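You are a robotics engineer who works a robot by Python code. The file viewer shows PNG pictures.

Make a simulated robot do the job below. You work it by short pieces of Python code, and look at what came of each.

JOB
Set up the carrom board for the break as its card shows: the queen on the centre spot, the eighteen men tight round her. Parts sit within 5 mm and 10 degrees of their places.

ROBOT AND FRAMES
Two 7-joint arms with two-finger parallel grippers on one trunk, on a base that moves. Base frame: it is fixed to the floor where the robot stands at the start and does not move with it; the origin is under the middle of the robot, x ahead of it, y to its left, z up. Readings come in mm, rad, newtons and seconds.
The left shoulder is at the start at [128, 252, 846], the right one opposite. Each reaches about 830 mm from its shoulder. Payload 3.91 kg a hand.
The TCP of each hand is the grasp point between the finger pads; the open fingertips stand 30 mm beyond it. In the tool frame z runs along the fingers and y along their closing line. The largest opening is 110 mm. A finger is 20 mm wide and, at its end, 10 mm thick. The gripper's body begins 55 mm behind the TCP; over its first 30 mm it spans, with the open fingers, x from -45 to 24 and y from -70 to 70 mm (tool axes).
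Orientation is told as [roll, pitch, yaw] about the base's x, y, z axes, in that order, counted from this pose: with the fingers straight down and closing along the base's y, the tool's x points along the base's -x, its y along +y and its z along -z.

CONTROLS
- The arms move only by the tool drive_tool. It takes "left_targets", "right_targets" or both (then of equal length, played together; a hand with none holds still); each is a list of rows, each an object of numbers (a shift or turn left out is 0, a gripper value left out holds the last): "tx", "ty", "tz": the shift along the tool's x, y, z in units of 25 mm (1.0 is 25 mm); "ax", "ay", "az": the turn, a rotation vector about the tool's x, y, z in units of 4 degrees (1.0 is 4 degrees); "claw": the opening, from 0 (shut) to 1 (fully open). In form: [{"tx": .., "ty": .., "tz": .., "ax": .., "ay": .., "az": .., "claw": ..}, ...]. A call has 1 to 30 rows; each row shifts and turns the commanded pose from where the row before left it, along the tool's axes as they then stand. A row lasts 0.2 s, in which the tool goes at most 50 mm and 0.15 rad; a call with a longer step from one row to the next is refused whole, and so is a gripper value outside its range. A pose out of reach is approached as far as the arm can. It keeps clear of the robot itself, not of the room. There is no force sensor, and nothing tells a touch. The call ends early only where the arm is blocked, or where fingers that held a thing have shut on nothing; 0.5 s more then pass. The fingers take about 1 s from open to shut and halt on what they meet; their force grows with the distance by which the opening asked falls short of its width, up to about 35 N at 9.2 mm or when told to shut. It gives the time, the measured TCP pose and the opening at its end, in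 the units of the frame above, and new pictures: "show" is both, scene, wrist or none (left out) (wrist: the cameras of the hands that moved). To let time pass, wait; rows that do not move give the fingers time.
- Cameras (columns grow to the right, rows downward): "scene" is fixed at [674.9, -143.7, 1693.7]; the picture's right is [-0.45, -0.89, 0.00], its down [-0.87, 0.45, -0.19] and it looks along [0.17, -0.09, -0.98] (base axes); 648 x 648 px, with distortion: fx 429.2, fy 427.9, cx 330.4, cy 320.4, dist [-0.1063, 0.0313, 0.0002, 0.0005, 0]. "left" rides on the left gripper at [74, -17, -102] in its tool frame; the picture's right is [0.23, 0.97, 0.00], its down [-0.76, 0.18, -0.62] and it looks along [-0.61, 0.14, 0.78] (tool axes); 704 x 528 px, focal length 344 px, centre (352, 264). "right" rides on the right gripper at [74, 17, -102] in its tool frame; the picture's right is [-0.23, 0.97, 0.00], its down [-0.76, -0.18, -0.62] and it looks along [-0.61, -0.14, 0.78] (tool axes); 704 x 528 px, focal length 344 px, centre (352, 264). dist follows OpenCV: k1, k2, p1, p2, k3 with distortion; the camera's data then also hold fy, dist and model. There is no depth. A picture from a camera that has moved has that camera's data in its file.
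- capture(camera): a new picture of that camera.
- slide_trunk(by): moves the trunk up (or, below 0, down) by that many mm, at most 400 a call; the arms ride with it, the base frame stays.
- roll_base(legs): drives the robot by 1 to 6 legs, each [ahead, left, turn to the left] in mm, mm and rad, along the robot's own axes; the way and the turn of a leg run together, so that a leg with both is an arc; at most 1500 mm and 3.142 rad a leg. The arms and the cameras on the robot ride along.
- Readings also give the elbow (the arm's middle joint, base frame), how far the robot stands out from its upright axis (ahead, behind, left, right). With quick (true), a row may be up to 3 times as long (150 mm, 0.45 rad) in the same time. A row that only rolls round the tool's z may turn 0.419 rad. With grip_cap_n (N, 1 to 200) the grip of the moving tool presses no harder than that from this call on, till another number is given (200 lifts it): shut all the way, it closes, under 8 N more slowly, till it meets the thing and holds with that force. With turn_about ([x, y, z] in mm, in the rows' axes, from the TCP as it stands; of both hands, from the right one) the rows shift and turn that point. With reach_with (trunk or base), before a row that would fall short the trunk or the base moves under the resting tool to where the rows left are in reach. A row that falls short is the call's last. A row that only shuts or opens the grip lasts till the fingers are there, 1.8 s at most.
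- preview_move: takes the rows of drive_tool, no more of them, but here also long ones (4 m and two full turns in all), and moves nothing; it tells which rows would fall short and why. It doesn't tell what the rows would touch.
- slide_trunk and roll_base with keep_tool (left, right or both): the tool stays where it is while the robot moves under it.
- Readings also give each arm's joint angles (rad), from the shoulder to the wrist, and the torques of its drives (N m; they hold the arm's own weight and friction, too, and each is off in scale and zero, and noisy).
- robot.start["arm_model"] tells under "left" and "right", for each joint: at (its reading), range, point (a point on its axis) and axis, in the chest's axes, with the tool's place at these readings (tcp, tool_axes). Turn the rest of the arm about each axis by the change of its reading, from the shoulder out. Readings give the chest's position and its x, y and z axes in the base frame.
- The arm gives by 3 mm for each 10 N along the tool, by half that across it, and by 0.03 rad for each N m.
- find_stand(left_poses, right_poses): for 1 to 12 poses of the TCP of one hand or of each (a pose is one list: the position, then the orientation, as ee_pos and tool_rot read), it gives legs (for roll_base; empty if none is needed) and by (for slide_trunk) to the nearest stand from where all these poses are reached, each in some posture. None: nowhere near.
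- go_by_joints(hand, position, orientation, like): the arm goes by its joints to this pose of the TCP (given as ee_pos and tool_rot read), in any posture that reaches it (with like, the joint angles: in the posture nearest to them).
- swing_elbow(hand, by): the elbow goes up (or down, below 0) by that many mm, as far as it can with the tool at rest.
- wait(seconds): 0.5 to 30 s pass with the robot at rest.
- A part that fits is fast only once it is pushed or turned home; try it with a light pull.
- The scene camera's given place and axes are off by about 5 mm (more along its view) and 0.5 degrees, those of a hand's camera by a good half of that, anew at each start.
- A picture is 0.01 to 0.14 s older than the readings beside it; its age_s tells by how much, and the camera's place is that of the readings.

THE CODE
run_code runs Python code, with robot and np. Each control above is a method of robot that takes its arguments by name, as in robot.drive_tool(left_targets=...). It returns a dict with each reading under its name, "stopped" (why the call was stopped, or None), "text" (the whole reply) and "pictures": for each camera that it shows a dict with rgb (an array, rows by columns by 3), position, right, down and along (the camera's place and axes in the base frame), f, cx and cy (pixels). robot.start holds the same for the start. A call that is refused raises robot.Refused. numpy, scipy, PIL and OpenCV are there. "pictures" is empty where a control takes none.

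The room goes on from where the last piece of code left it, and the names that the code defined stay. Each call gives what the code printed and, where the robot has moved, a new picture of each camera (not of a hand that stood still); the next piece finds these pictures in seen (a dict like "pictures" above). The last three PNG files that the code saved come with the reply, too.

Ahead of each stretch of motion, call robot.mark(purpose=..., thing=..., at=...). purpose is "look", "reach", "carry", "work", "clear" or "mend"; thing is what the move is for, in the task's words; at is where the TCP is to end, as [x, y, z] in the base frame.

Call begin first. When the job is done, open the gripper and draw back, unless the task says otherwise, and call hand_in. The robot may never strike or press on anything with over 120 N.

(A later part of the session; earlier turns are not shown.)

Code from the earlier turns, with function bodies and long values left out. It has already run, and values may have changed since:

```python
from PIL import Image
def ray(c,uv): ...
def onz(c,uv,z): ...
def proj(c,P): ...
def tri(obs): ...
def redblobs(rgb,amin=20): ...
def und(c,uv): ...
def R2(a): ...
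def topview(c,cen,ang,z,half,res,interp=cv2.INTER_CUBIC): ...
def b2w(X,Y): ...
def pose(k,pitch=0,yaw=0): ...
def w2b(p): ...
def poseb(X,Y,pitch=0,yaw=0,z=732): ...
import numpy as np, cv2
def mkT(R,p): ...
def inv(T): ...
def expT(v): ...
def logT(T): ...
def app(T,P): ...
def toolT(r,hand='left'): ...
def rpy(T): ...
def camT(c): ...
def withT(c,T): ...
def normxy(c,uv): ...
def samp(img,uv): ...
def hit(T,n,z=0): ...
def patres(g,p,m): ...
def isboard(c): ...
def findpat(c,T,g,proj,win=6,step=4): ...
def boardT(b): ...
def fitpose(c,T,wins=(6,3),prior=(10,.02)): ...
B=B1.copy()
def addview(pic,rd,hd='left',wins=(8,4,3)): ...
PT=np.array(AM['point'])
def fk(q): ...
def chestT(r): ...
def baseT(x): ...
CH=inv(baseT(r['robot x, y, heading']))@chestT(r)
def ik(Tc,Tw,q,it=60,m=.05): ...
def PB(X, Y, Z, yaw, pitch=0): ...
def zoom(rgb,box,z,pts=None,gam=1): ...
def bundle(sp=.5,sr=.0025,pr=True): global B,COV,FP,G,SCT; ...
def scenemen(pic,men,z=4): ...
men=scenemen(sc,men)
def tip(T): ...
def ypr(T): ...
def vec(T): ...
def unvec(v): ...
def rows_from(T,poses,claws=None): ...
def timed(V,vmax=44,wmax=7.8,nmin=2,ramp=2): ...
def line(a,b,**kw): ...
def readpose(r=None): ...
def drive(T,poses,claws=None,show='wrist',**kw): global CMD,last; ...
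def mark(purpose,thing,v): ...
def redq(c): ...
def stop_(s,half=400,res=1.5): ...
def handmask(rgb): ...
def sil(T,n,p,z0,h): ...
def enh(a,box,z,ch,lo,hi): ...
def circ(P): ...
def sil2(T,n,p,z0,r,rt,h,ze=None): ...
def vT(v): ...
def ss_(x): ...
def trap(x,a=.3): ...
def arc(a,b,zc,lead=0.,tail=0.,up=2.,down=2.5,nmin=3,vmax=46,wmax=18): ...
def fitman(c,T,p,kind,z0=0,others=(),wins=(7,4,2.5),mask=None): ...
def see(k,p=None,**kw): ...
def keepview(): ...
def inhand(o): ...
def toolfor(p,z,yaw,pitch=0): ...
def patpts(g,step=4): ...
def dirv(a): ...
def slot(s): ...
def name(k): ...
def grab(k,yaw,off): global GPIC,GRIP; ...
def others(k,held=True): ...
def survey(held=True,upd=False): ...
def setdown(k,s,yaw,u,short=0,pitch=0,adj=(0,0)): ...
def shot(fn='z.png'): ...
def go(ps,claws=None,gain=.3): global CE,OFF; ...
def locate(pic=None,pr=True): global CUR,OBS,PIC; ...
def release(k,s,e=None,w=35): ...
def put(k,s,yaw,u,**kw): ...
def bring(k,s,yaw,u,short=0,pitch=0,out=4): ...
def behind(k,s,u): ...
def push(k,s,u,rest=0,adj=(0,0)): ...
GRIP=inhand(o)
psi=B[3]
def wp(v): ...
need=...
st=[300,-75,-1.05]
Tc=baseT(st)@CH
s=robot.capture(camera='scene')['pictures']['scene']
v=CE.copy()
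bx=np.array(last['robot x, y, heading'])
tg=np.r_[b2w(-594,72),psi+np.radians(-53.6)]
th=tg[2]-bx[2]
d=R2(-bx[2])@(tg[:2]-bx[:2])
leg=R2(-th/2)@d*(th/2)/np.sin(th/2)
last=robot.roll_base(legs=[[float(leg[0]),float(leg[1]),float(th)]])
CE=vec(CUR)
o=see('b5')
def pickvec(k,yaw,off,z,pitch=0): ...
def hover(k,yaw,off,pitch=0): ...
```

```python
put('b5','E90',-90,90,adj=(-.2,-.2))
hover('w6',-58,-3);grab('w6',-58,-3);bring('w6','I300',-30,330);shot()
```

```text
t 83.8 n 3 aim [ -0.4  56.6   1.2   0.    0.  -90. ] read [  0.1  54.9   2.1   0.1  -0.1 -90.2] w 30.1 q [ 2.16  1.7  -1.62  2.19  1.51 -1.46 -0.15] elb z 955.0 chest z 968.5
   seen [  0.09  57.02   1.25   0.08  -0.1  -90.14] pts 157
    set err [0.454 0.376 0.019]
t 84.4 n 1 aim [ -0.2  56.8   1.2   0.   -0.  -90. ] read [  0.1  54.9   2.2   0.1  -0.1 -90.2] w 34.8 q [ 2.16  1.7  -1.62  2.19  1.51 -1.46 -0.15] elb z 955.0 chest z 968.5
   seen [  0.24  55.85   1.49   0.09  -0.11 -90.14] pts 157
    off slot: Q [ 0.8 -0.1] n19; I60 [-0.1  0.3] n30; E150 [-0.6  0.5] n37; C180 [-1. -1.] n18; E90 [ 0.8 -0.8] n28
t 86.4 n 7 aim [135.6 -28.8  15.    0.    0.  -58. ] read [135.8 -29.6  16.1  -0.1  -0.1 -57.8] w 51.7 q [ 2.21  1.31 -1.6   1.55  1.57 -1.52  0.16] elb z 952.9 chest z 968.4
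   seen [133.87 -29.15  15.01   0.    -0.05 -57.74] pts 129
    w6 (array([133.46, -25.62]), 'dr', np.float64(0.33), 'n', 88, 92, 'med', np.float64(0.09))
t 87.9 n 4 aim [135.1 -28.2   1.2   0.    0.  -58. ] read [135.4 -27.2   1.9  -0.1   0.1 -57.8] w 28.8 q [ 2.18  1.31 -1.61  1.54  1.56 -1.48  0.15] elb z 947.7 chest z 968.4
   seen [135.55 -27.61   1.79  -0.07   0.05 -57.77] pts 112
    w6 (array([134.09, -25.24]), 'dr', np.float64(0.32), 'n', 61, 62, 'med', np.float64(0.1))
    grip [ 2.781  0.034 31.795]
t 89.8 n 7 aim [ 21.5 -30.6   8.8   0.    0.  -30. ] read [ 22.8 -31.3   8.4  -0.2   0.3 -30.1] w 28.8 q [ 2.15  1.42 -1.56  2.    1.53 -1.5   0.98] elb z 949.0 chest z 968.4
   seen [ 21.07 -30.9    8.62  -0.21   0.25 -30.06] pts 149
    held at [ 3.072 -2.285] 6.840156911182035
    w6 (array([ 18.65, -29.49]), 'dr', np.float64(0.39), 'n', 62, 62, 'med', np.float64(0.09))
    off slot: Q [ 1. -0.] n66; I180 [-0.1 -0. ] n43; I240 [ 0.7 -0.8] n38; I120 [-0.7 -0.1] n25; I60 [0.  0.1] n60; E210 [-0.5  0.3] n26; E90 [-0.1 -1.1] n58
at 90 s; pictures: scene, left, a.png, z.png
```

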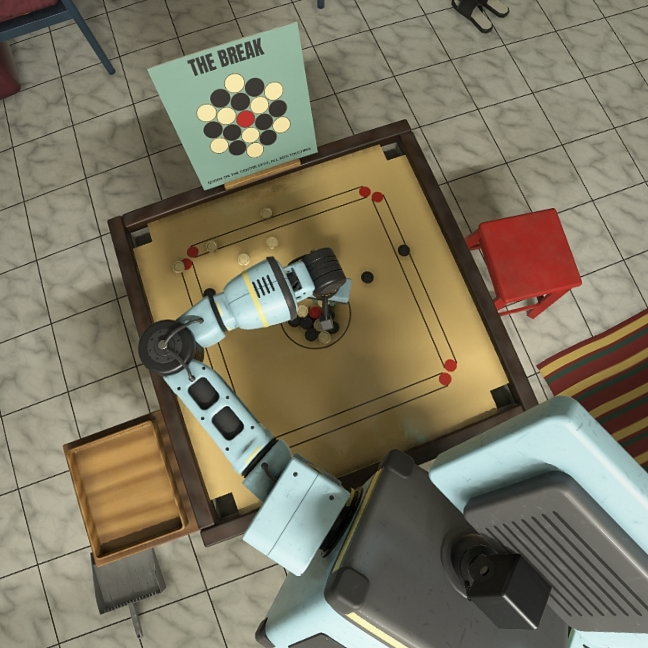

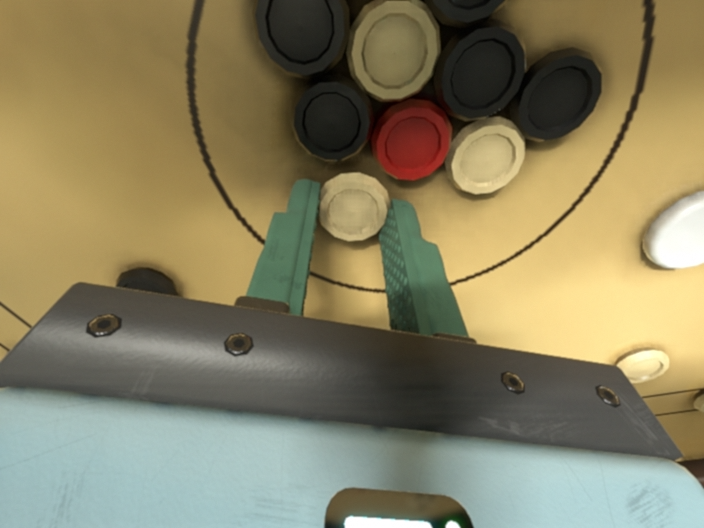

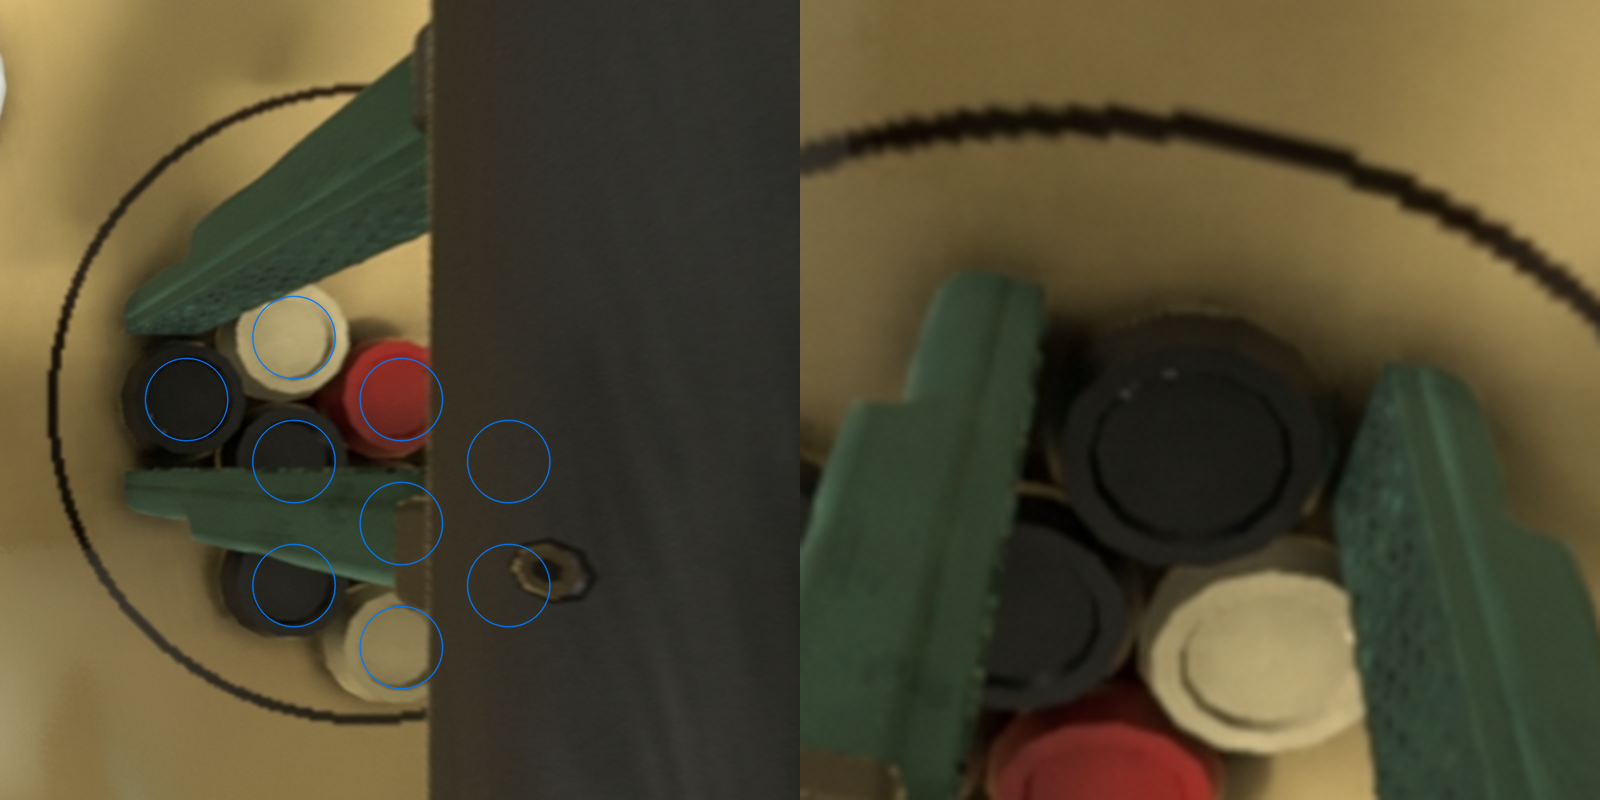

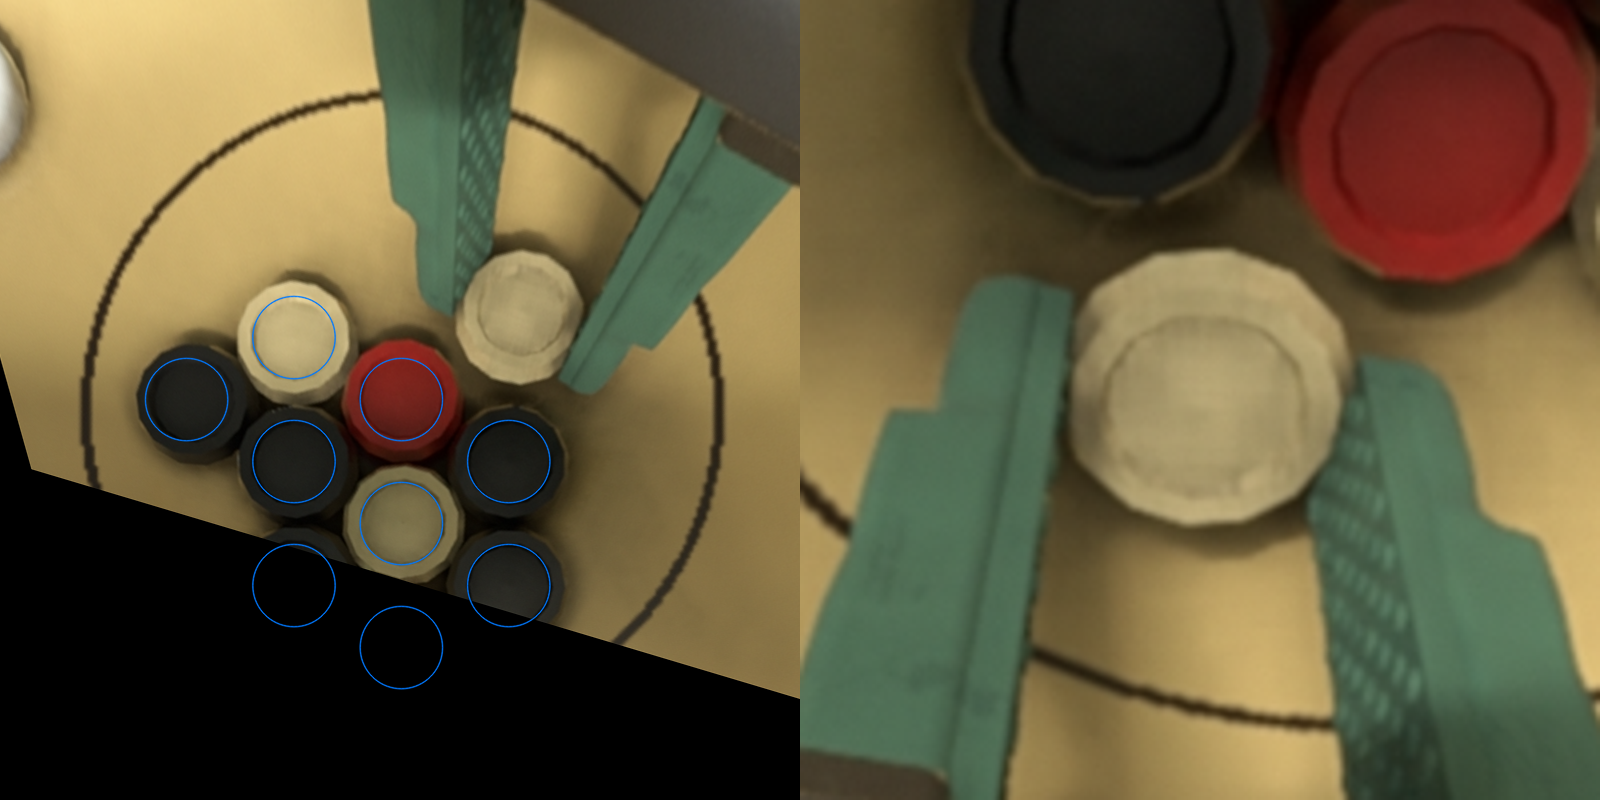

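```python
put('w6','I300',-30,330)
hover('b3',-15,-10.8);grab('b3',-15,-10.8)
g=toolfor(slot('I0')+18*dirv(0),4,0);a=CE.copy()
mark('carry','a black man',toolfor(slot('I0'),0,0))
ps=arc(a,g,g[2]+1,lead=.6,nmin=6)
ps=[unvec(vec(p)+[6*np.sin(np.pi*(i+1)/len(ps)),0,0,0,0,0]) for i,p in enumerate(ps)]
print([round(np.linalg.norm(app(p,GRIP)[:2]-men['w6']),1) for p in ps])
go(ps);p=app(CUR,GRIP);print(p);o=see('b3',p[:2],z0=p[2]);survey()
Image.fromarray(np.hstack([zoom(q['rgb'],(270,110,440,280),4,gam=.55) for q in(GPIC,PIC)])).save('g.png');shot()
```

```text
t 90.7 n 3 aim [ 18.  -28.6   1.8   0.    0.  -30. ] read [ 18.5 -30.    1.8  -0.1   0.2 -30.1] w 28.8 q [ 2.13  1.42 -1.57  2.01  1.52 -1.49  1.  ] elb z 950.4 chest z 968.4
   seen [ 18.22 -29.     1.71  -0.19   0.19 -30.11] pts 151
    set err [ 0.227 -0.378 -0.079]
t 91.3 n 1 aim [ 18.1 -28.7   1.8  -0.1   0.1 -30. ] read [ 18.5 -30.    1.8  -0.1  -0.3 -30.2] w 35.2 q [ 2.13  1.43 -1.57  2.02  1.51 -1.48  1.  ] elb z 947.3 chest z 968.4
   seen [ 17.54 -28.77   1.68  -0.1   -0.31 -30.17] pts 153
    off slot: Q [ 0.9 -0. ] n59; I180 [ 0.1 -0.3] n53; I240 [-0.2 -1.2] n15; I120 [-0.8  0.1] n25; I60 [-0.   0.2] n62; E210 [-0.  -0.8] n32; E90 [-0.  -1.1] n60; I300 [-0.6 -0.2] n60
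t 93.0 n 6 aim [  49.5 -152.3   15.     0.     0.   -15. ] read [  49.8 -152.3   18.1   -0.    -0.1  -14.8] w 51.9 q [ 2.18  1.04 -1.56  1.62  1.54 -1.54  1.25] elb z 946.2 chest z 969.5
   seen [  50.63 -152.7    17.      0.04   -0.11  -14.83] pts 170
    b3 (array([  38.94, -149.43]), 'dr', np.float64(0.11), 'n', 90, 96, 'med', np.float64(0.12))
t 94.4 n 4 aim [  49.4 -152.2    1.2    0.     0.   -15. ] read [  47.6 -151.3    2.6    0.    -0.2  -14.8] w 28.9 q [ 2.17  1.04 -1.59  1.63  1.53 -1.5   1.25] elb z 943.8 chest z 970.0
   seen [  48.38 -151.33    1.42   -0.05   -0.22  -14.88] pts 147
    b3 (array([  39.17, -148.74]), 'dr', np.float64(0.17), 'n', 69, 73, 'med', np.float64(0.09))
    grip [ 9.573  0.143 31.386]
[np.float64(123.2), np.float64(103.0), np.float64(68.7), np.float64(41.4), np.float64(39.3), np.float64(43.5)]
t 96.1 n 6 aim [58.7 -0.5  5.4  0.   0.   0. ] read [58.7 -0.8  6.1  0.3 -0.1 -0. ] w 28.9 q [ 2.12  1.48 -1.54  1.91  1.53 -1.49  1.36] elb z 953.2 chest z 970.0
   seen [58.38 -0.74  5.86  0.25 -0.04 -0.04] pts 128
[48.806 -0.582  4.464]
    b3 (array([48.89, -0.67]), 'dr', np.float64(0.19), 'n', 66, 71, 'med', np.float64(0.08))
    off slot: Q [ 1.  -0.1] n52; I120 [-0.6  0.1] n19; I60 [0.1 0. ] n62; E90 [ 0.1 -1.3] n51; I300 [-0.5 -0.2] n64
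at 96 s; pictures: scene, left, a.png, g.png, z.png
```

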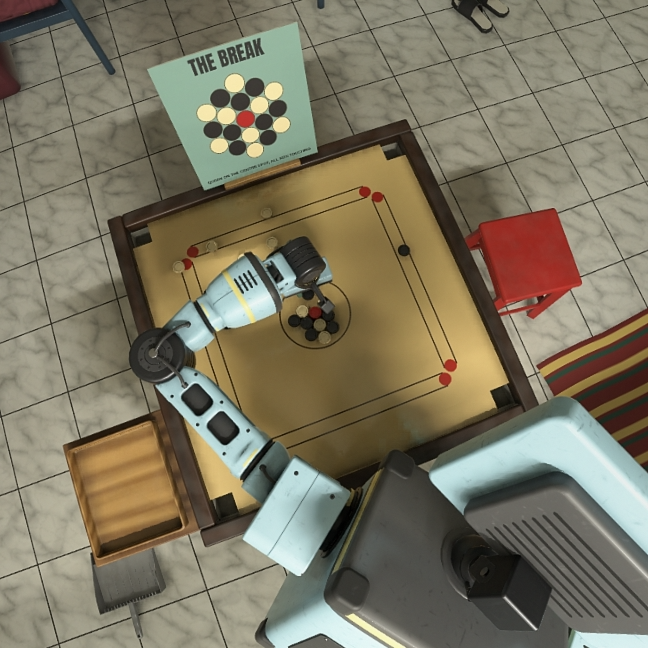

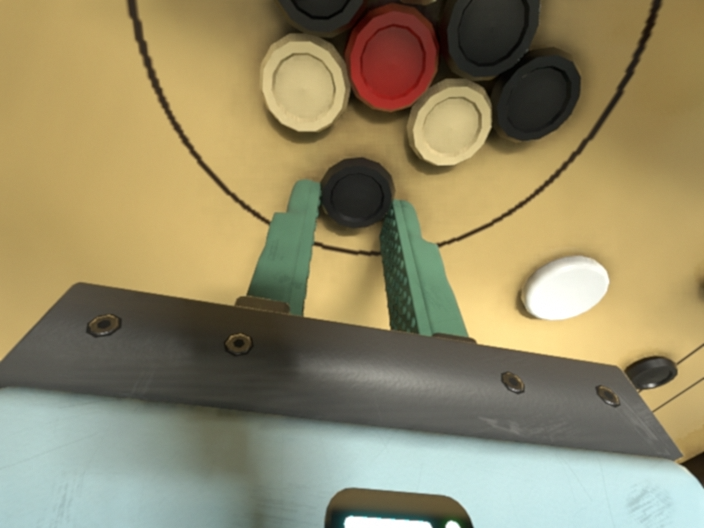

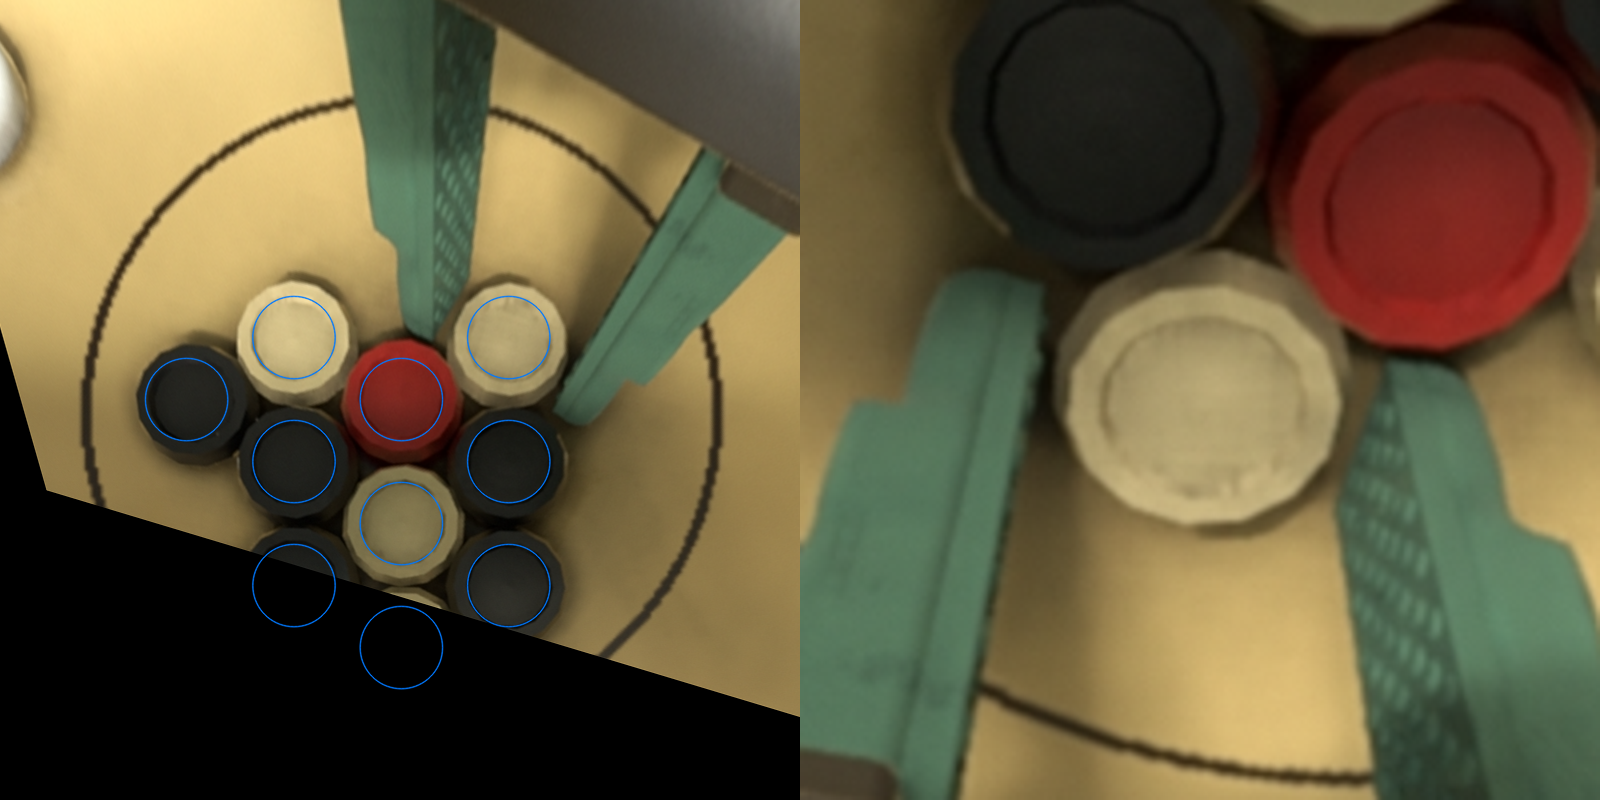

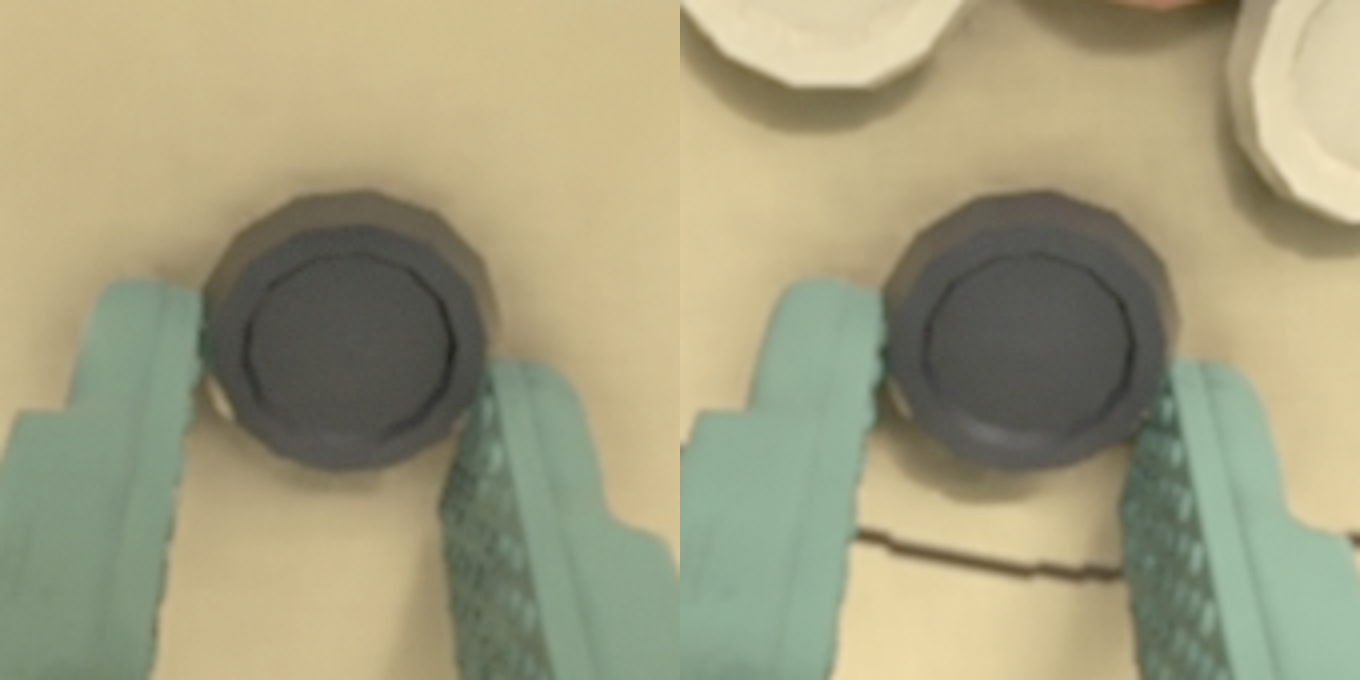

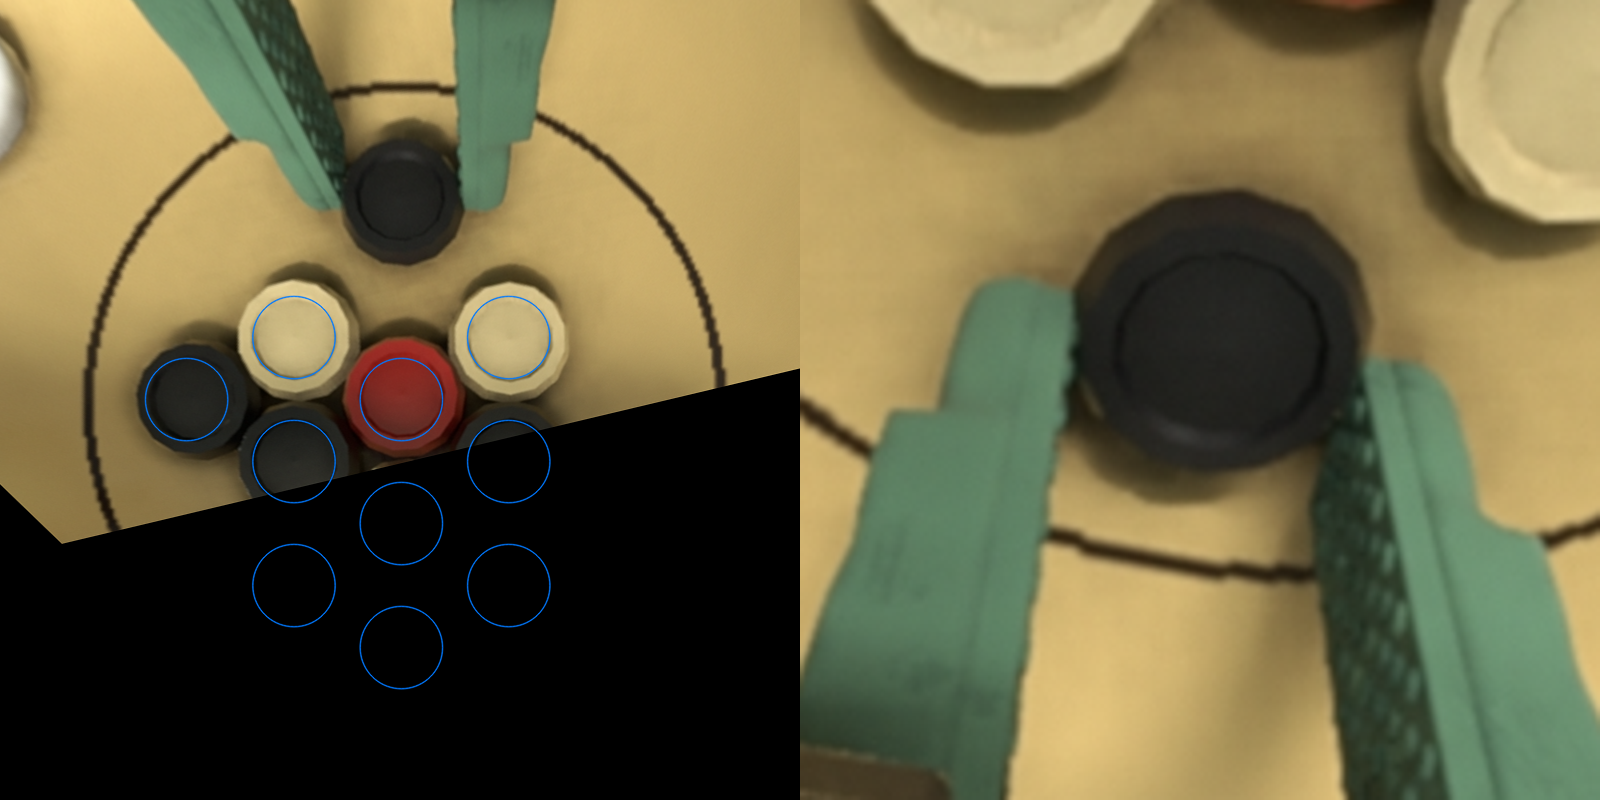

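```python
def slidein(k,s,yaw,pitch=0,adj=(0,0)):
    tg=slot(s)+adj;g=toolfor(tg,.1,yaw,pitch);a=CE.copy()
    pr=((.3,.6),(.62,.95),(.84,1),(.95,1),(1,1)) if np.linalg.norm((g-a)[:2])>10 else ((.2,.6),(.55,.95),(.85,1),(1,1))
    go([unvec(a+(g-a)*np.array([l,l,z,1,1,1])) for l,z in pr]);p=app(CUR,GRIP);e=p-np.r_[tg,0];print('    set err',e)
    men[k]=p[:2];return e
def hover(k,yaw,off,pitch=0,away=None):
    mark('reach',name(k),pickvec(k,yaw,off,1.3,pitch))
    a=CE.copy()
    if away is not None: a[:2]+=3*dirv(away)
    ps=arc(a,pickvec(k,yaw,off,15,pitch),26,lead=1.2,up=2.2,down=2.5,nmin=5);cl=[None,None,44]+[52]*(len(ps)-3)
    if away is not None: ps=[unvec(CE+np.r_[2*dirv(away),1.5,0,0,0])]+ps;cl=[None]+cl
    go(ps,cl);keepview()
    o=see(k);assert o and o['n']>45 and np.linalg.norm(o['p']-men[k])<4,'man not where expected'
    men[k]=o['p']
e=slidein('b3','I0',0,adj=(.1,0));survey();assert np.hypot(*e[:2])<1.8 and e[2]<1.3
release('b3','I0',e);shot('a.png')
hover('b2',15,-3.5,away=0);grab('b2',15,-3.5);bring('b2','E30',30,30);shot()
```

```text
t 97.4 n 5 aim [40.8 -0.5  1.5  0.   0.   0. ] read [41.1 -1.5  1.4  0.3 -0.1 -0. ] w 28.9 q [ 2.1   1.49 -1.55  1.97  1.52 -1.48  1.41] elb z 950.8 chest z 969.9
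   seen [41.39 -1.05  1.35  0.28 -0.06 -0.04] pts 144
    set err [ 0.624 -0.548 -0.042]
    off slot: Q [ 1.1 -0. ] n53; I180 [-0.1  0.3] n32; I240 [ 0.3 -0.6] n28; I120 [0.1 1.1] n27; I60 [-0.   0.1] n55; E90 [-0.  -1.3] n54; I300 [-0.4 -0.1] n56
t 98.0 n 2 aim [40.3 -0.1  1.4  0.1 -0.  -0. ] read [39.8 -0.5  1.5  0.3 -0.1 -0. ] w 34.9 q [ 2.1   1.49 -1.54  1.98  1.52 -1.48  1.42] elb z 952.1 chest z 970.0
   seen [40.05 -0.31  1.37  0.26 -0.06 -0.04] pts 145
    off slot: Q [0.7 0. ] n51; I180 [0.  0.4] n35; I240 [ 0.1 -0.5] n31; I120 [0.8 0.3] n19; I60 [-0.7  0.7] n48; E90 [-0.5 -0.9] n51; I300 [-0.7 -0.5] n53; I0 [-0.2 -0.2] n58
t 100.2 n 9 aim [ 55.  204.9  15.    0.    0.   15. ] read [ 56.  206.   13.8  -0.3   0.3  15. ] w 51.6 q [ 2.21  2.04 -1.63  2.    1.55 -1.48  1.16] elb z 959.4 chest z 971.0
   seen [ 55.84 205.77  13.75  -0.27   0.34  14.98] pts 94
    b2 (array([ 51.98, 203.87]), 'dr', np.float64(0.06), 'n', 89, 96, 'med', np.float64(0.12))
t 101.6 n 4 aim [ 55.4 204.8   1.2   0.    0.   15. ] read [ 54.7 204.3   2.6   0.1  -0.1  15.1] w 30.0 q [ 2.19  2.02 -1.66  2.    1.53 -1.44  1.17] elb z 958.3 chest z 971.0
   seen [ 54.73 203.93   0.98   0.07  -0.01  15.  ] pts 77
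    b2 (array([ 51.44, 203.23]), 'dr', np.float64(0.13), 'n', 67, 67, 'med', np.float64(0.13))
    grip [ 3.357  0.17  30.975]
t 103.6 n 8 aim [53.1 30.   8.   0.   0.  30. ] read [54.1 29.8  7.7 -0.1  0.  29.9] w 30.0 q [ 2.12  1.57 -1.54  1.97  1.54 -1.49  1.85] elb z 954.7 chest z 968.1
   seen [54.2  29.88  7.93 -0.09  0.07 29.87] pts 130
    held at [4.603 1.856] 6.96053535078828
    b2 (array([51.16, 28.27]), 'dr', np.float64(-0.02), 'n', 62, 63, 'med', np.float64(0.11))
    off slot: Q [ 0.2 -0.4] n32; I120 [0.1 0.2] n20; I60 [-0.9  0.6] n51; E150 [ 1.  -0.1] n18; E90 [-0.5 -0.9] n49; I300 [-1.3 -1.2] n36; I0 [-0.4 -0.6] n47
at 104 s; pictures: scene, left, a.png, z.png
```

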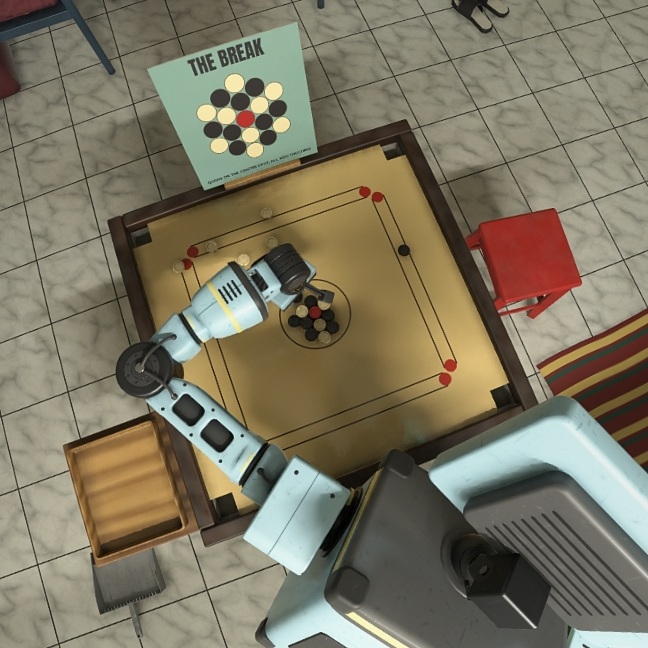

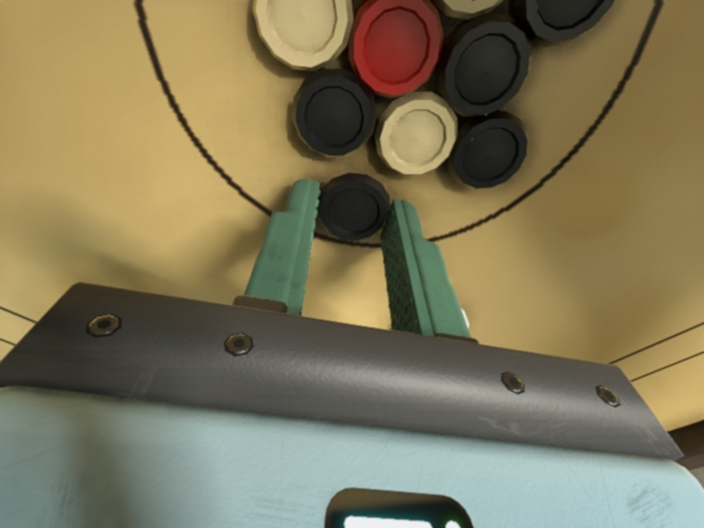

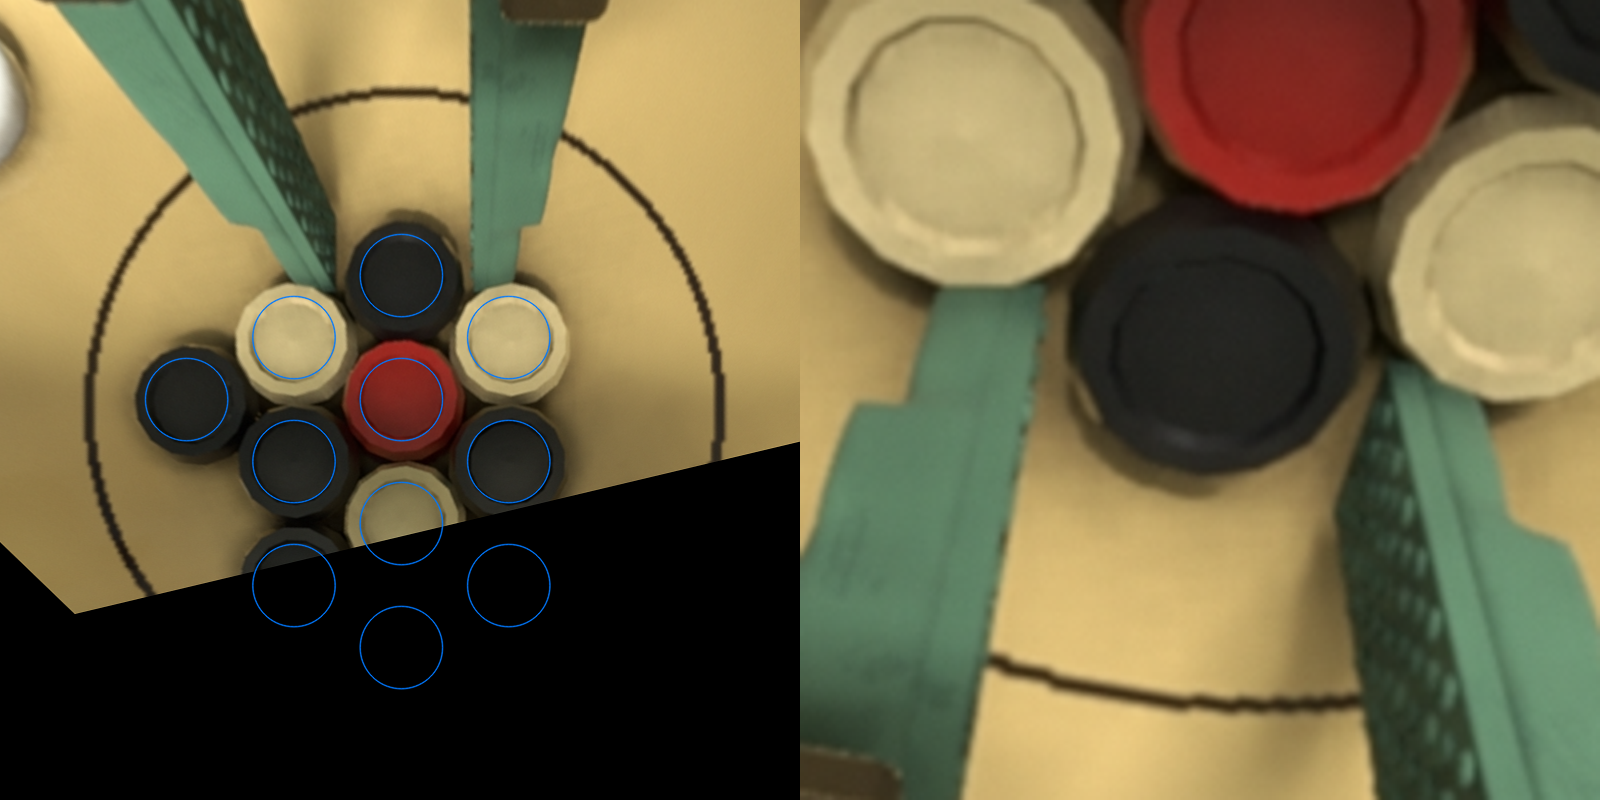

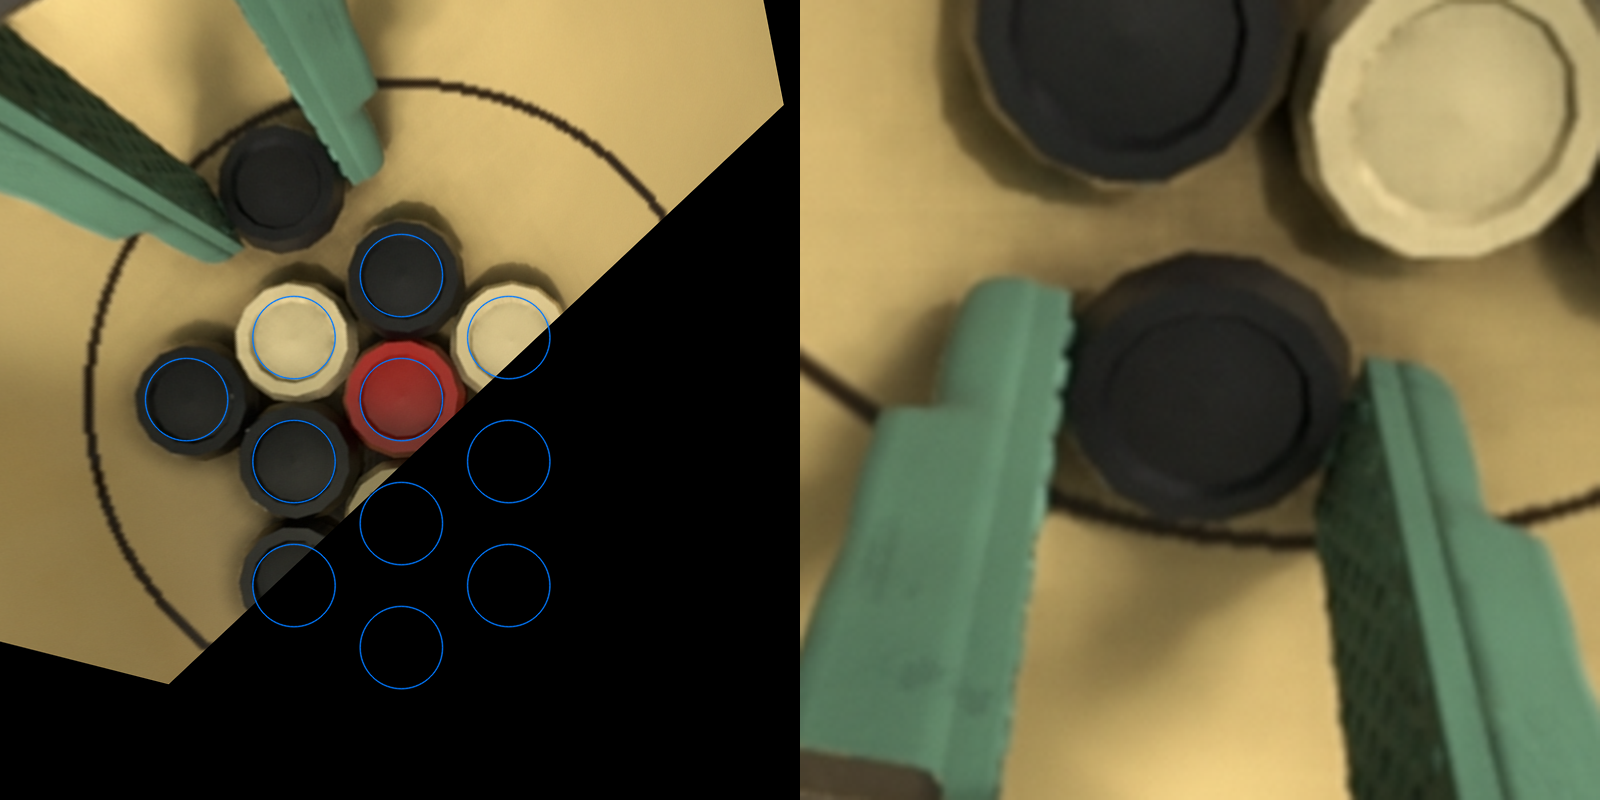

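```python
D=30.85;L0=np.array([-.2,-.45])
put('b2','E30',30,30,adj=(-.3,0))
hover('b1',0,-3.5);grab('b1',0,-3.5);bring('b1','E330',-30,330);shot()
```

```text
t 104.6 n 3 aim [48.8 27.8  1.   0.   0.  30. ] read [48.7 27.5  1.7 -0.1  0.  29.9] w 30.0 q [ 2.11  1.57 -1.55  1.98  1.53 -1.48  1.86] elb z 954.7 chest z 968.1
   seen [49.34 28.12  1.69  0.03 -0.02 29.87] pts 137
    set err [0.571 0.33  0.711]
t 105.2 n 1 aim [48.9 27.9  1.2  0.  -0.  30. ] read [48.7 27.5  1.6 -0.1  0.  29.9] w 34.9 q [ 2.11  1.57 -1.55  1.98  1.53 -1.48  1.86] elb z 954.7 chest z 968.1
   seen [49.39 28.12  1.59  0.02  0.   29.86] pts 135
    off slot: Q [ 0.8 -0.1] n46; I180 [ 0.7 -0.1] n19; I120 [-0.   0.4] n21; I60 [-0.4  0.8] n50; E150 [0.1 0. ] n25; E90 [-0.3 -0.5] n52; I300 [-0.7 -0.9] n41; I0 [-0.1 -0.3] n34; E30 [0.2 0.4] n49
t 107.2 n 8 aim [137.6 222.5  15.    0.    0.    0. ] read [136.6 223.1  14.4   0.2   0.1  -0.1] w 51.8 q [ 2.17  1.88 -1.6   1.65  1.58 -1.49  0.7 ] elb z 959.7 chest z 969.0
   seen [136.83 221.68  14.7    0.13   0.13  -0.14] pts 92
    b1 (array([133.76, 221.32]), 'dr', np.float64(0.09), 'n', 78, 91, 'med', np.float64(0.12))
t 108.6 n 4 aim [137.3 221.3   1.2   0.    0.    0. ] read [136.6 220.7   0.3   0.2   0.1  -0.1] w 28.7 q [ 2.16  1.87 -1.63  1.65  1.58 -1.44  0.7 ] elb z 959.4 chest z 969.0
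   seen [136.71 221.73   0.86   0.18   0.11  -0.11] pts 67
    b1 (array([135.31, 221.81]), 'dr', np.float64(1.43), 'n', 45, 46, 'med', np.float64(0.11))
    grip [ 1.398  0.074 30.864]
t 111.1 n 11 aim [ 50.7 -29.9   7.9   0.    0.  -30. ] read [ 50.7 -30.6   8.8   0.   -0.2 -29.9] w 28.7 q [ 2.18  1.4  -1.6   1.9   1.53 -1.5   0.9 ] elb z 949.9 chest z 969.1
   seen [ 50.63 -29.57   9.22   0.09  -0.23 -29.98] pts 121
    held at [ 3.383 -1.637] 8.354081856307232
    b1 (array([ 48.08, -27.94]), 'dr', np.float64(0.06), 'n', 60, 60, 'med', np.float64(0.09))
Traceback (most recent call last):
  File "code42", line 4, in <module>
    hover('b1',0,-3.5);grab('b1',0,-3.5);bring('b1','E330',-30,330);shot()
                                         ~~~~~^^^^^^^^^^^^^^^^^^^^^
  File "code32", line 9, in bring
    o=see(k,p[:2],z0=p[2],wins=(4,2.5));assert o and np.linalg.norm(o['p']-p[:2])<1.2 and 28<last['left_width']<32,'slipped?'
                                               ^^^^^^^^^^^^^^^^^^^^^^^^^^^^^^^^^^^^^^^^^^^^^^^^^^^^^^^^^^^^^^^^^^^
AssertionError: slipped?
at 111 s; pictures: scene, left, a.png
```

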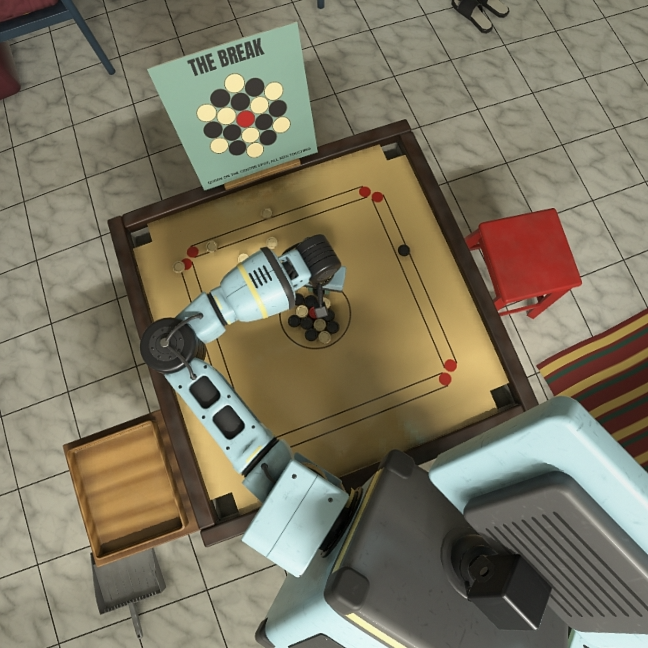

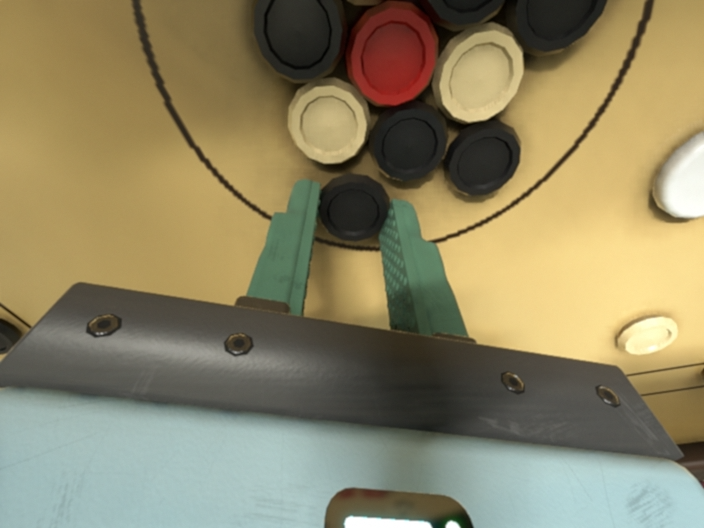

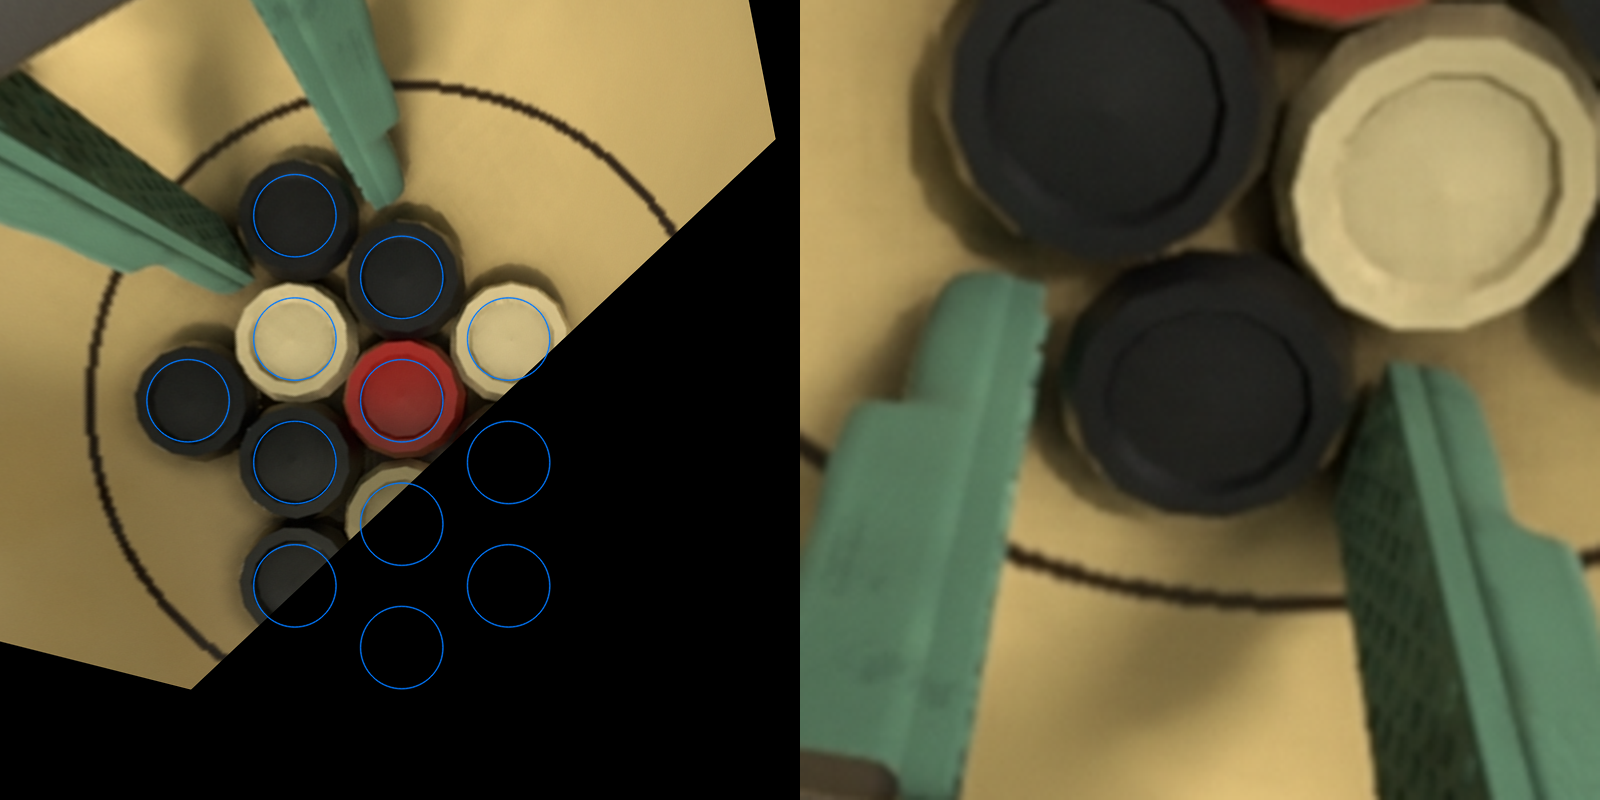

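```python
p=app(CUR,GRIP);o=see('b1',p[:2],z0=p[2]);GRIP=app(inv(CUR),np.r_[o['p'],p[2]]);print(GRIP)
Image.fromarray(np.hstack([zoom(q['rgb'],(270,110,440,280),4,gam=.55) for q in(GPIC,PIC)])).save('g.png')
def bring(k,s,yaw,u,short=0,pitch=0,out=4,zc=26):
    global GRIP
    mark('carry',name(k),toolfor(slot(s)+short*dirv(u),0,yaw,pitch))
    ps=arc(CE,toolfor(slot(s)+(short+out)*dirv(u),7,yaw,pitch),zc+(CE[2]-1.2),lead=.8,tail=1.2,down=3,nmin=6)
    go(ps);keepview();p=app(CUR,GRIP);print('    held at',p[:2]-slot(s),p[2])
    o=see(k,p[:2],z0=p[2],wins=(4,2.5));assert o and np.linalg.norm(o['p']-p[:2])<2 and 27.5<last['left_width']<32,'slipped?'
    if abs(o['dr'])<.5 and o['n']>50: GRIP=app(inv(CUR),np.r_[o['p'],p[2]])
    survey()
put('b1','E330',-30,330,adj=(-.5,-.1))
hover('b4',-60,-3.5);grab('b4',-60,-3.5);bring('b4','E270',-90,270);shot()
```

```text
b1 (array([ 48.08, -27.94]), 'dr', np.float64(0.06), 'n', 60, 60, 'med', np.float64(0.09))
[ 3.022  0.137 30.858]
t 111.8 n 3 aim [ 48.1 -28.9   0.9   0.    0.  -30. ] read [ 48.7 -29.2   0.9   0.1  -0.2 -29.9] w 28.7 q [ 2.16  1.4  -1.6   1.9   1.52 -1.48  0.91] elb z 948.0 chest z 969.1
   seen [ 48.93 -28.85   1.33   0.09  -0.2  -29.94] pts 136
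    set err [0.811 0.045 0.459]
t 112.5 n 2 aim [ 47.6 -28.9   1.    0.   -0.1 -30. ] read [ 48.4 -27.4   1.2   0.    0.  -29.9] w 34.5 q [ 2.16  1.4  -1.6   1.91  1.53 -1.48  0.91] elb z 948.4 chest z 969.1
   seen [ 47.25 -28.15   0.92  -0.09   0.05 -29.91] pts 133
    off slot: Q [0.8 0.2] n50; I240 [-0.1 -0.7] n37; I60 [-0.5  1.1] n50; E90 [-0.5 -0. ] n26; I300 [-0.4 -0.4] n55; I0 [0.3 0.2] n31; E30 [0.2 0.5] n63; E330 [-0.7  0.3] n48
t 114.8 n 9 aim [  73.3 -263.2   15.     0.     0.   -60. ] read [  73.2 -263.7   13.4   -0.2   -0.1  -60.2] w 52.1 q [ 2.19  0.67 -1.57  1.11  1.55 -1.53  0.31] elb z 942.1 chest z 969.2
   seen [  73.14 -262.7    13.65   -0.18   -0.08  -60.14] pts 141
    b4 (array([  71.56, -259.48]), 'dr', np.float64(0.09), 'n', 69, 82, 'med', np.float64(0.14))
t 116.2 n 4 aim [  73.3 -262.5    1.2    0.     0.   -60. ] read [  73.2 -261.5    1.1    0.2    0.3  -60.1] w 30.1 q [ 2.17  0.67 -1.57  1.11  1.54 -1.52  0.31] elb z 937.2 chest z 969.2
   seen [  73.66 -261.41    0.94    0.25    0.25  -60.11] pts 115
    b4 (array([  72.49, -259.07]), 'dr', np.float64(0.13), 'n', 54, 58, 'med', np.float64(0.1))
    grip [ 2.606  0.145 30.947]
t 118.3 n 9 aim [ -0.3 -60.5   7.9   0.    0.  -90. ] read [  0.4 -59.8   7.   -0.3  -0.2 -89.6] w 30.1 q [ 2.15  1.33 -1.57  2.01  1.52 -1.5   0.04] elb z 946.6 chest z 969.0
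   seen [  0.16 -59.49   7.98  -0.31  -0.13 -89.65] pts 125
    held at [ 0.489 -2.999] 7.0225370743338615
    b4 (array([  0.28, -56.86]), 'dr', np.float64(0.01), 'n', 33, 33, 'med', np.float64(0.09))
    off slot: Q [0.9 0.1] n36; I180 [ 0.6 -0.3] n34; I240 [-0.1 -1.1] n35; E210 [-0.6 -0.9] n44; C180 [ 0.  -0.6] n24; I300 [-0.4 -0.6] n55; I0 [ 0.1 -0. ] n36; E30 [0.3 0.3] n27; E330 [-0.7  0.1] n55
at 118 s; pictures: scene, left, g.png, a.png, z.png
```

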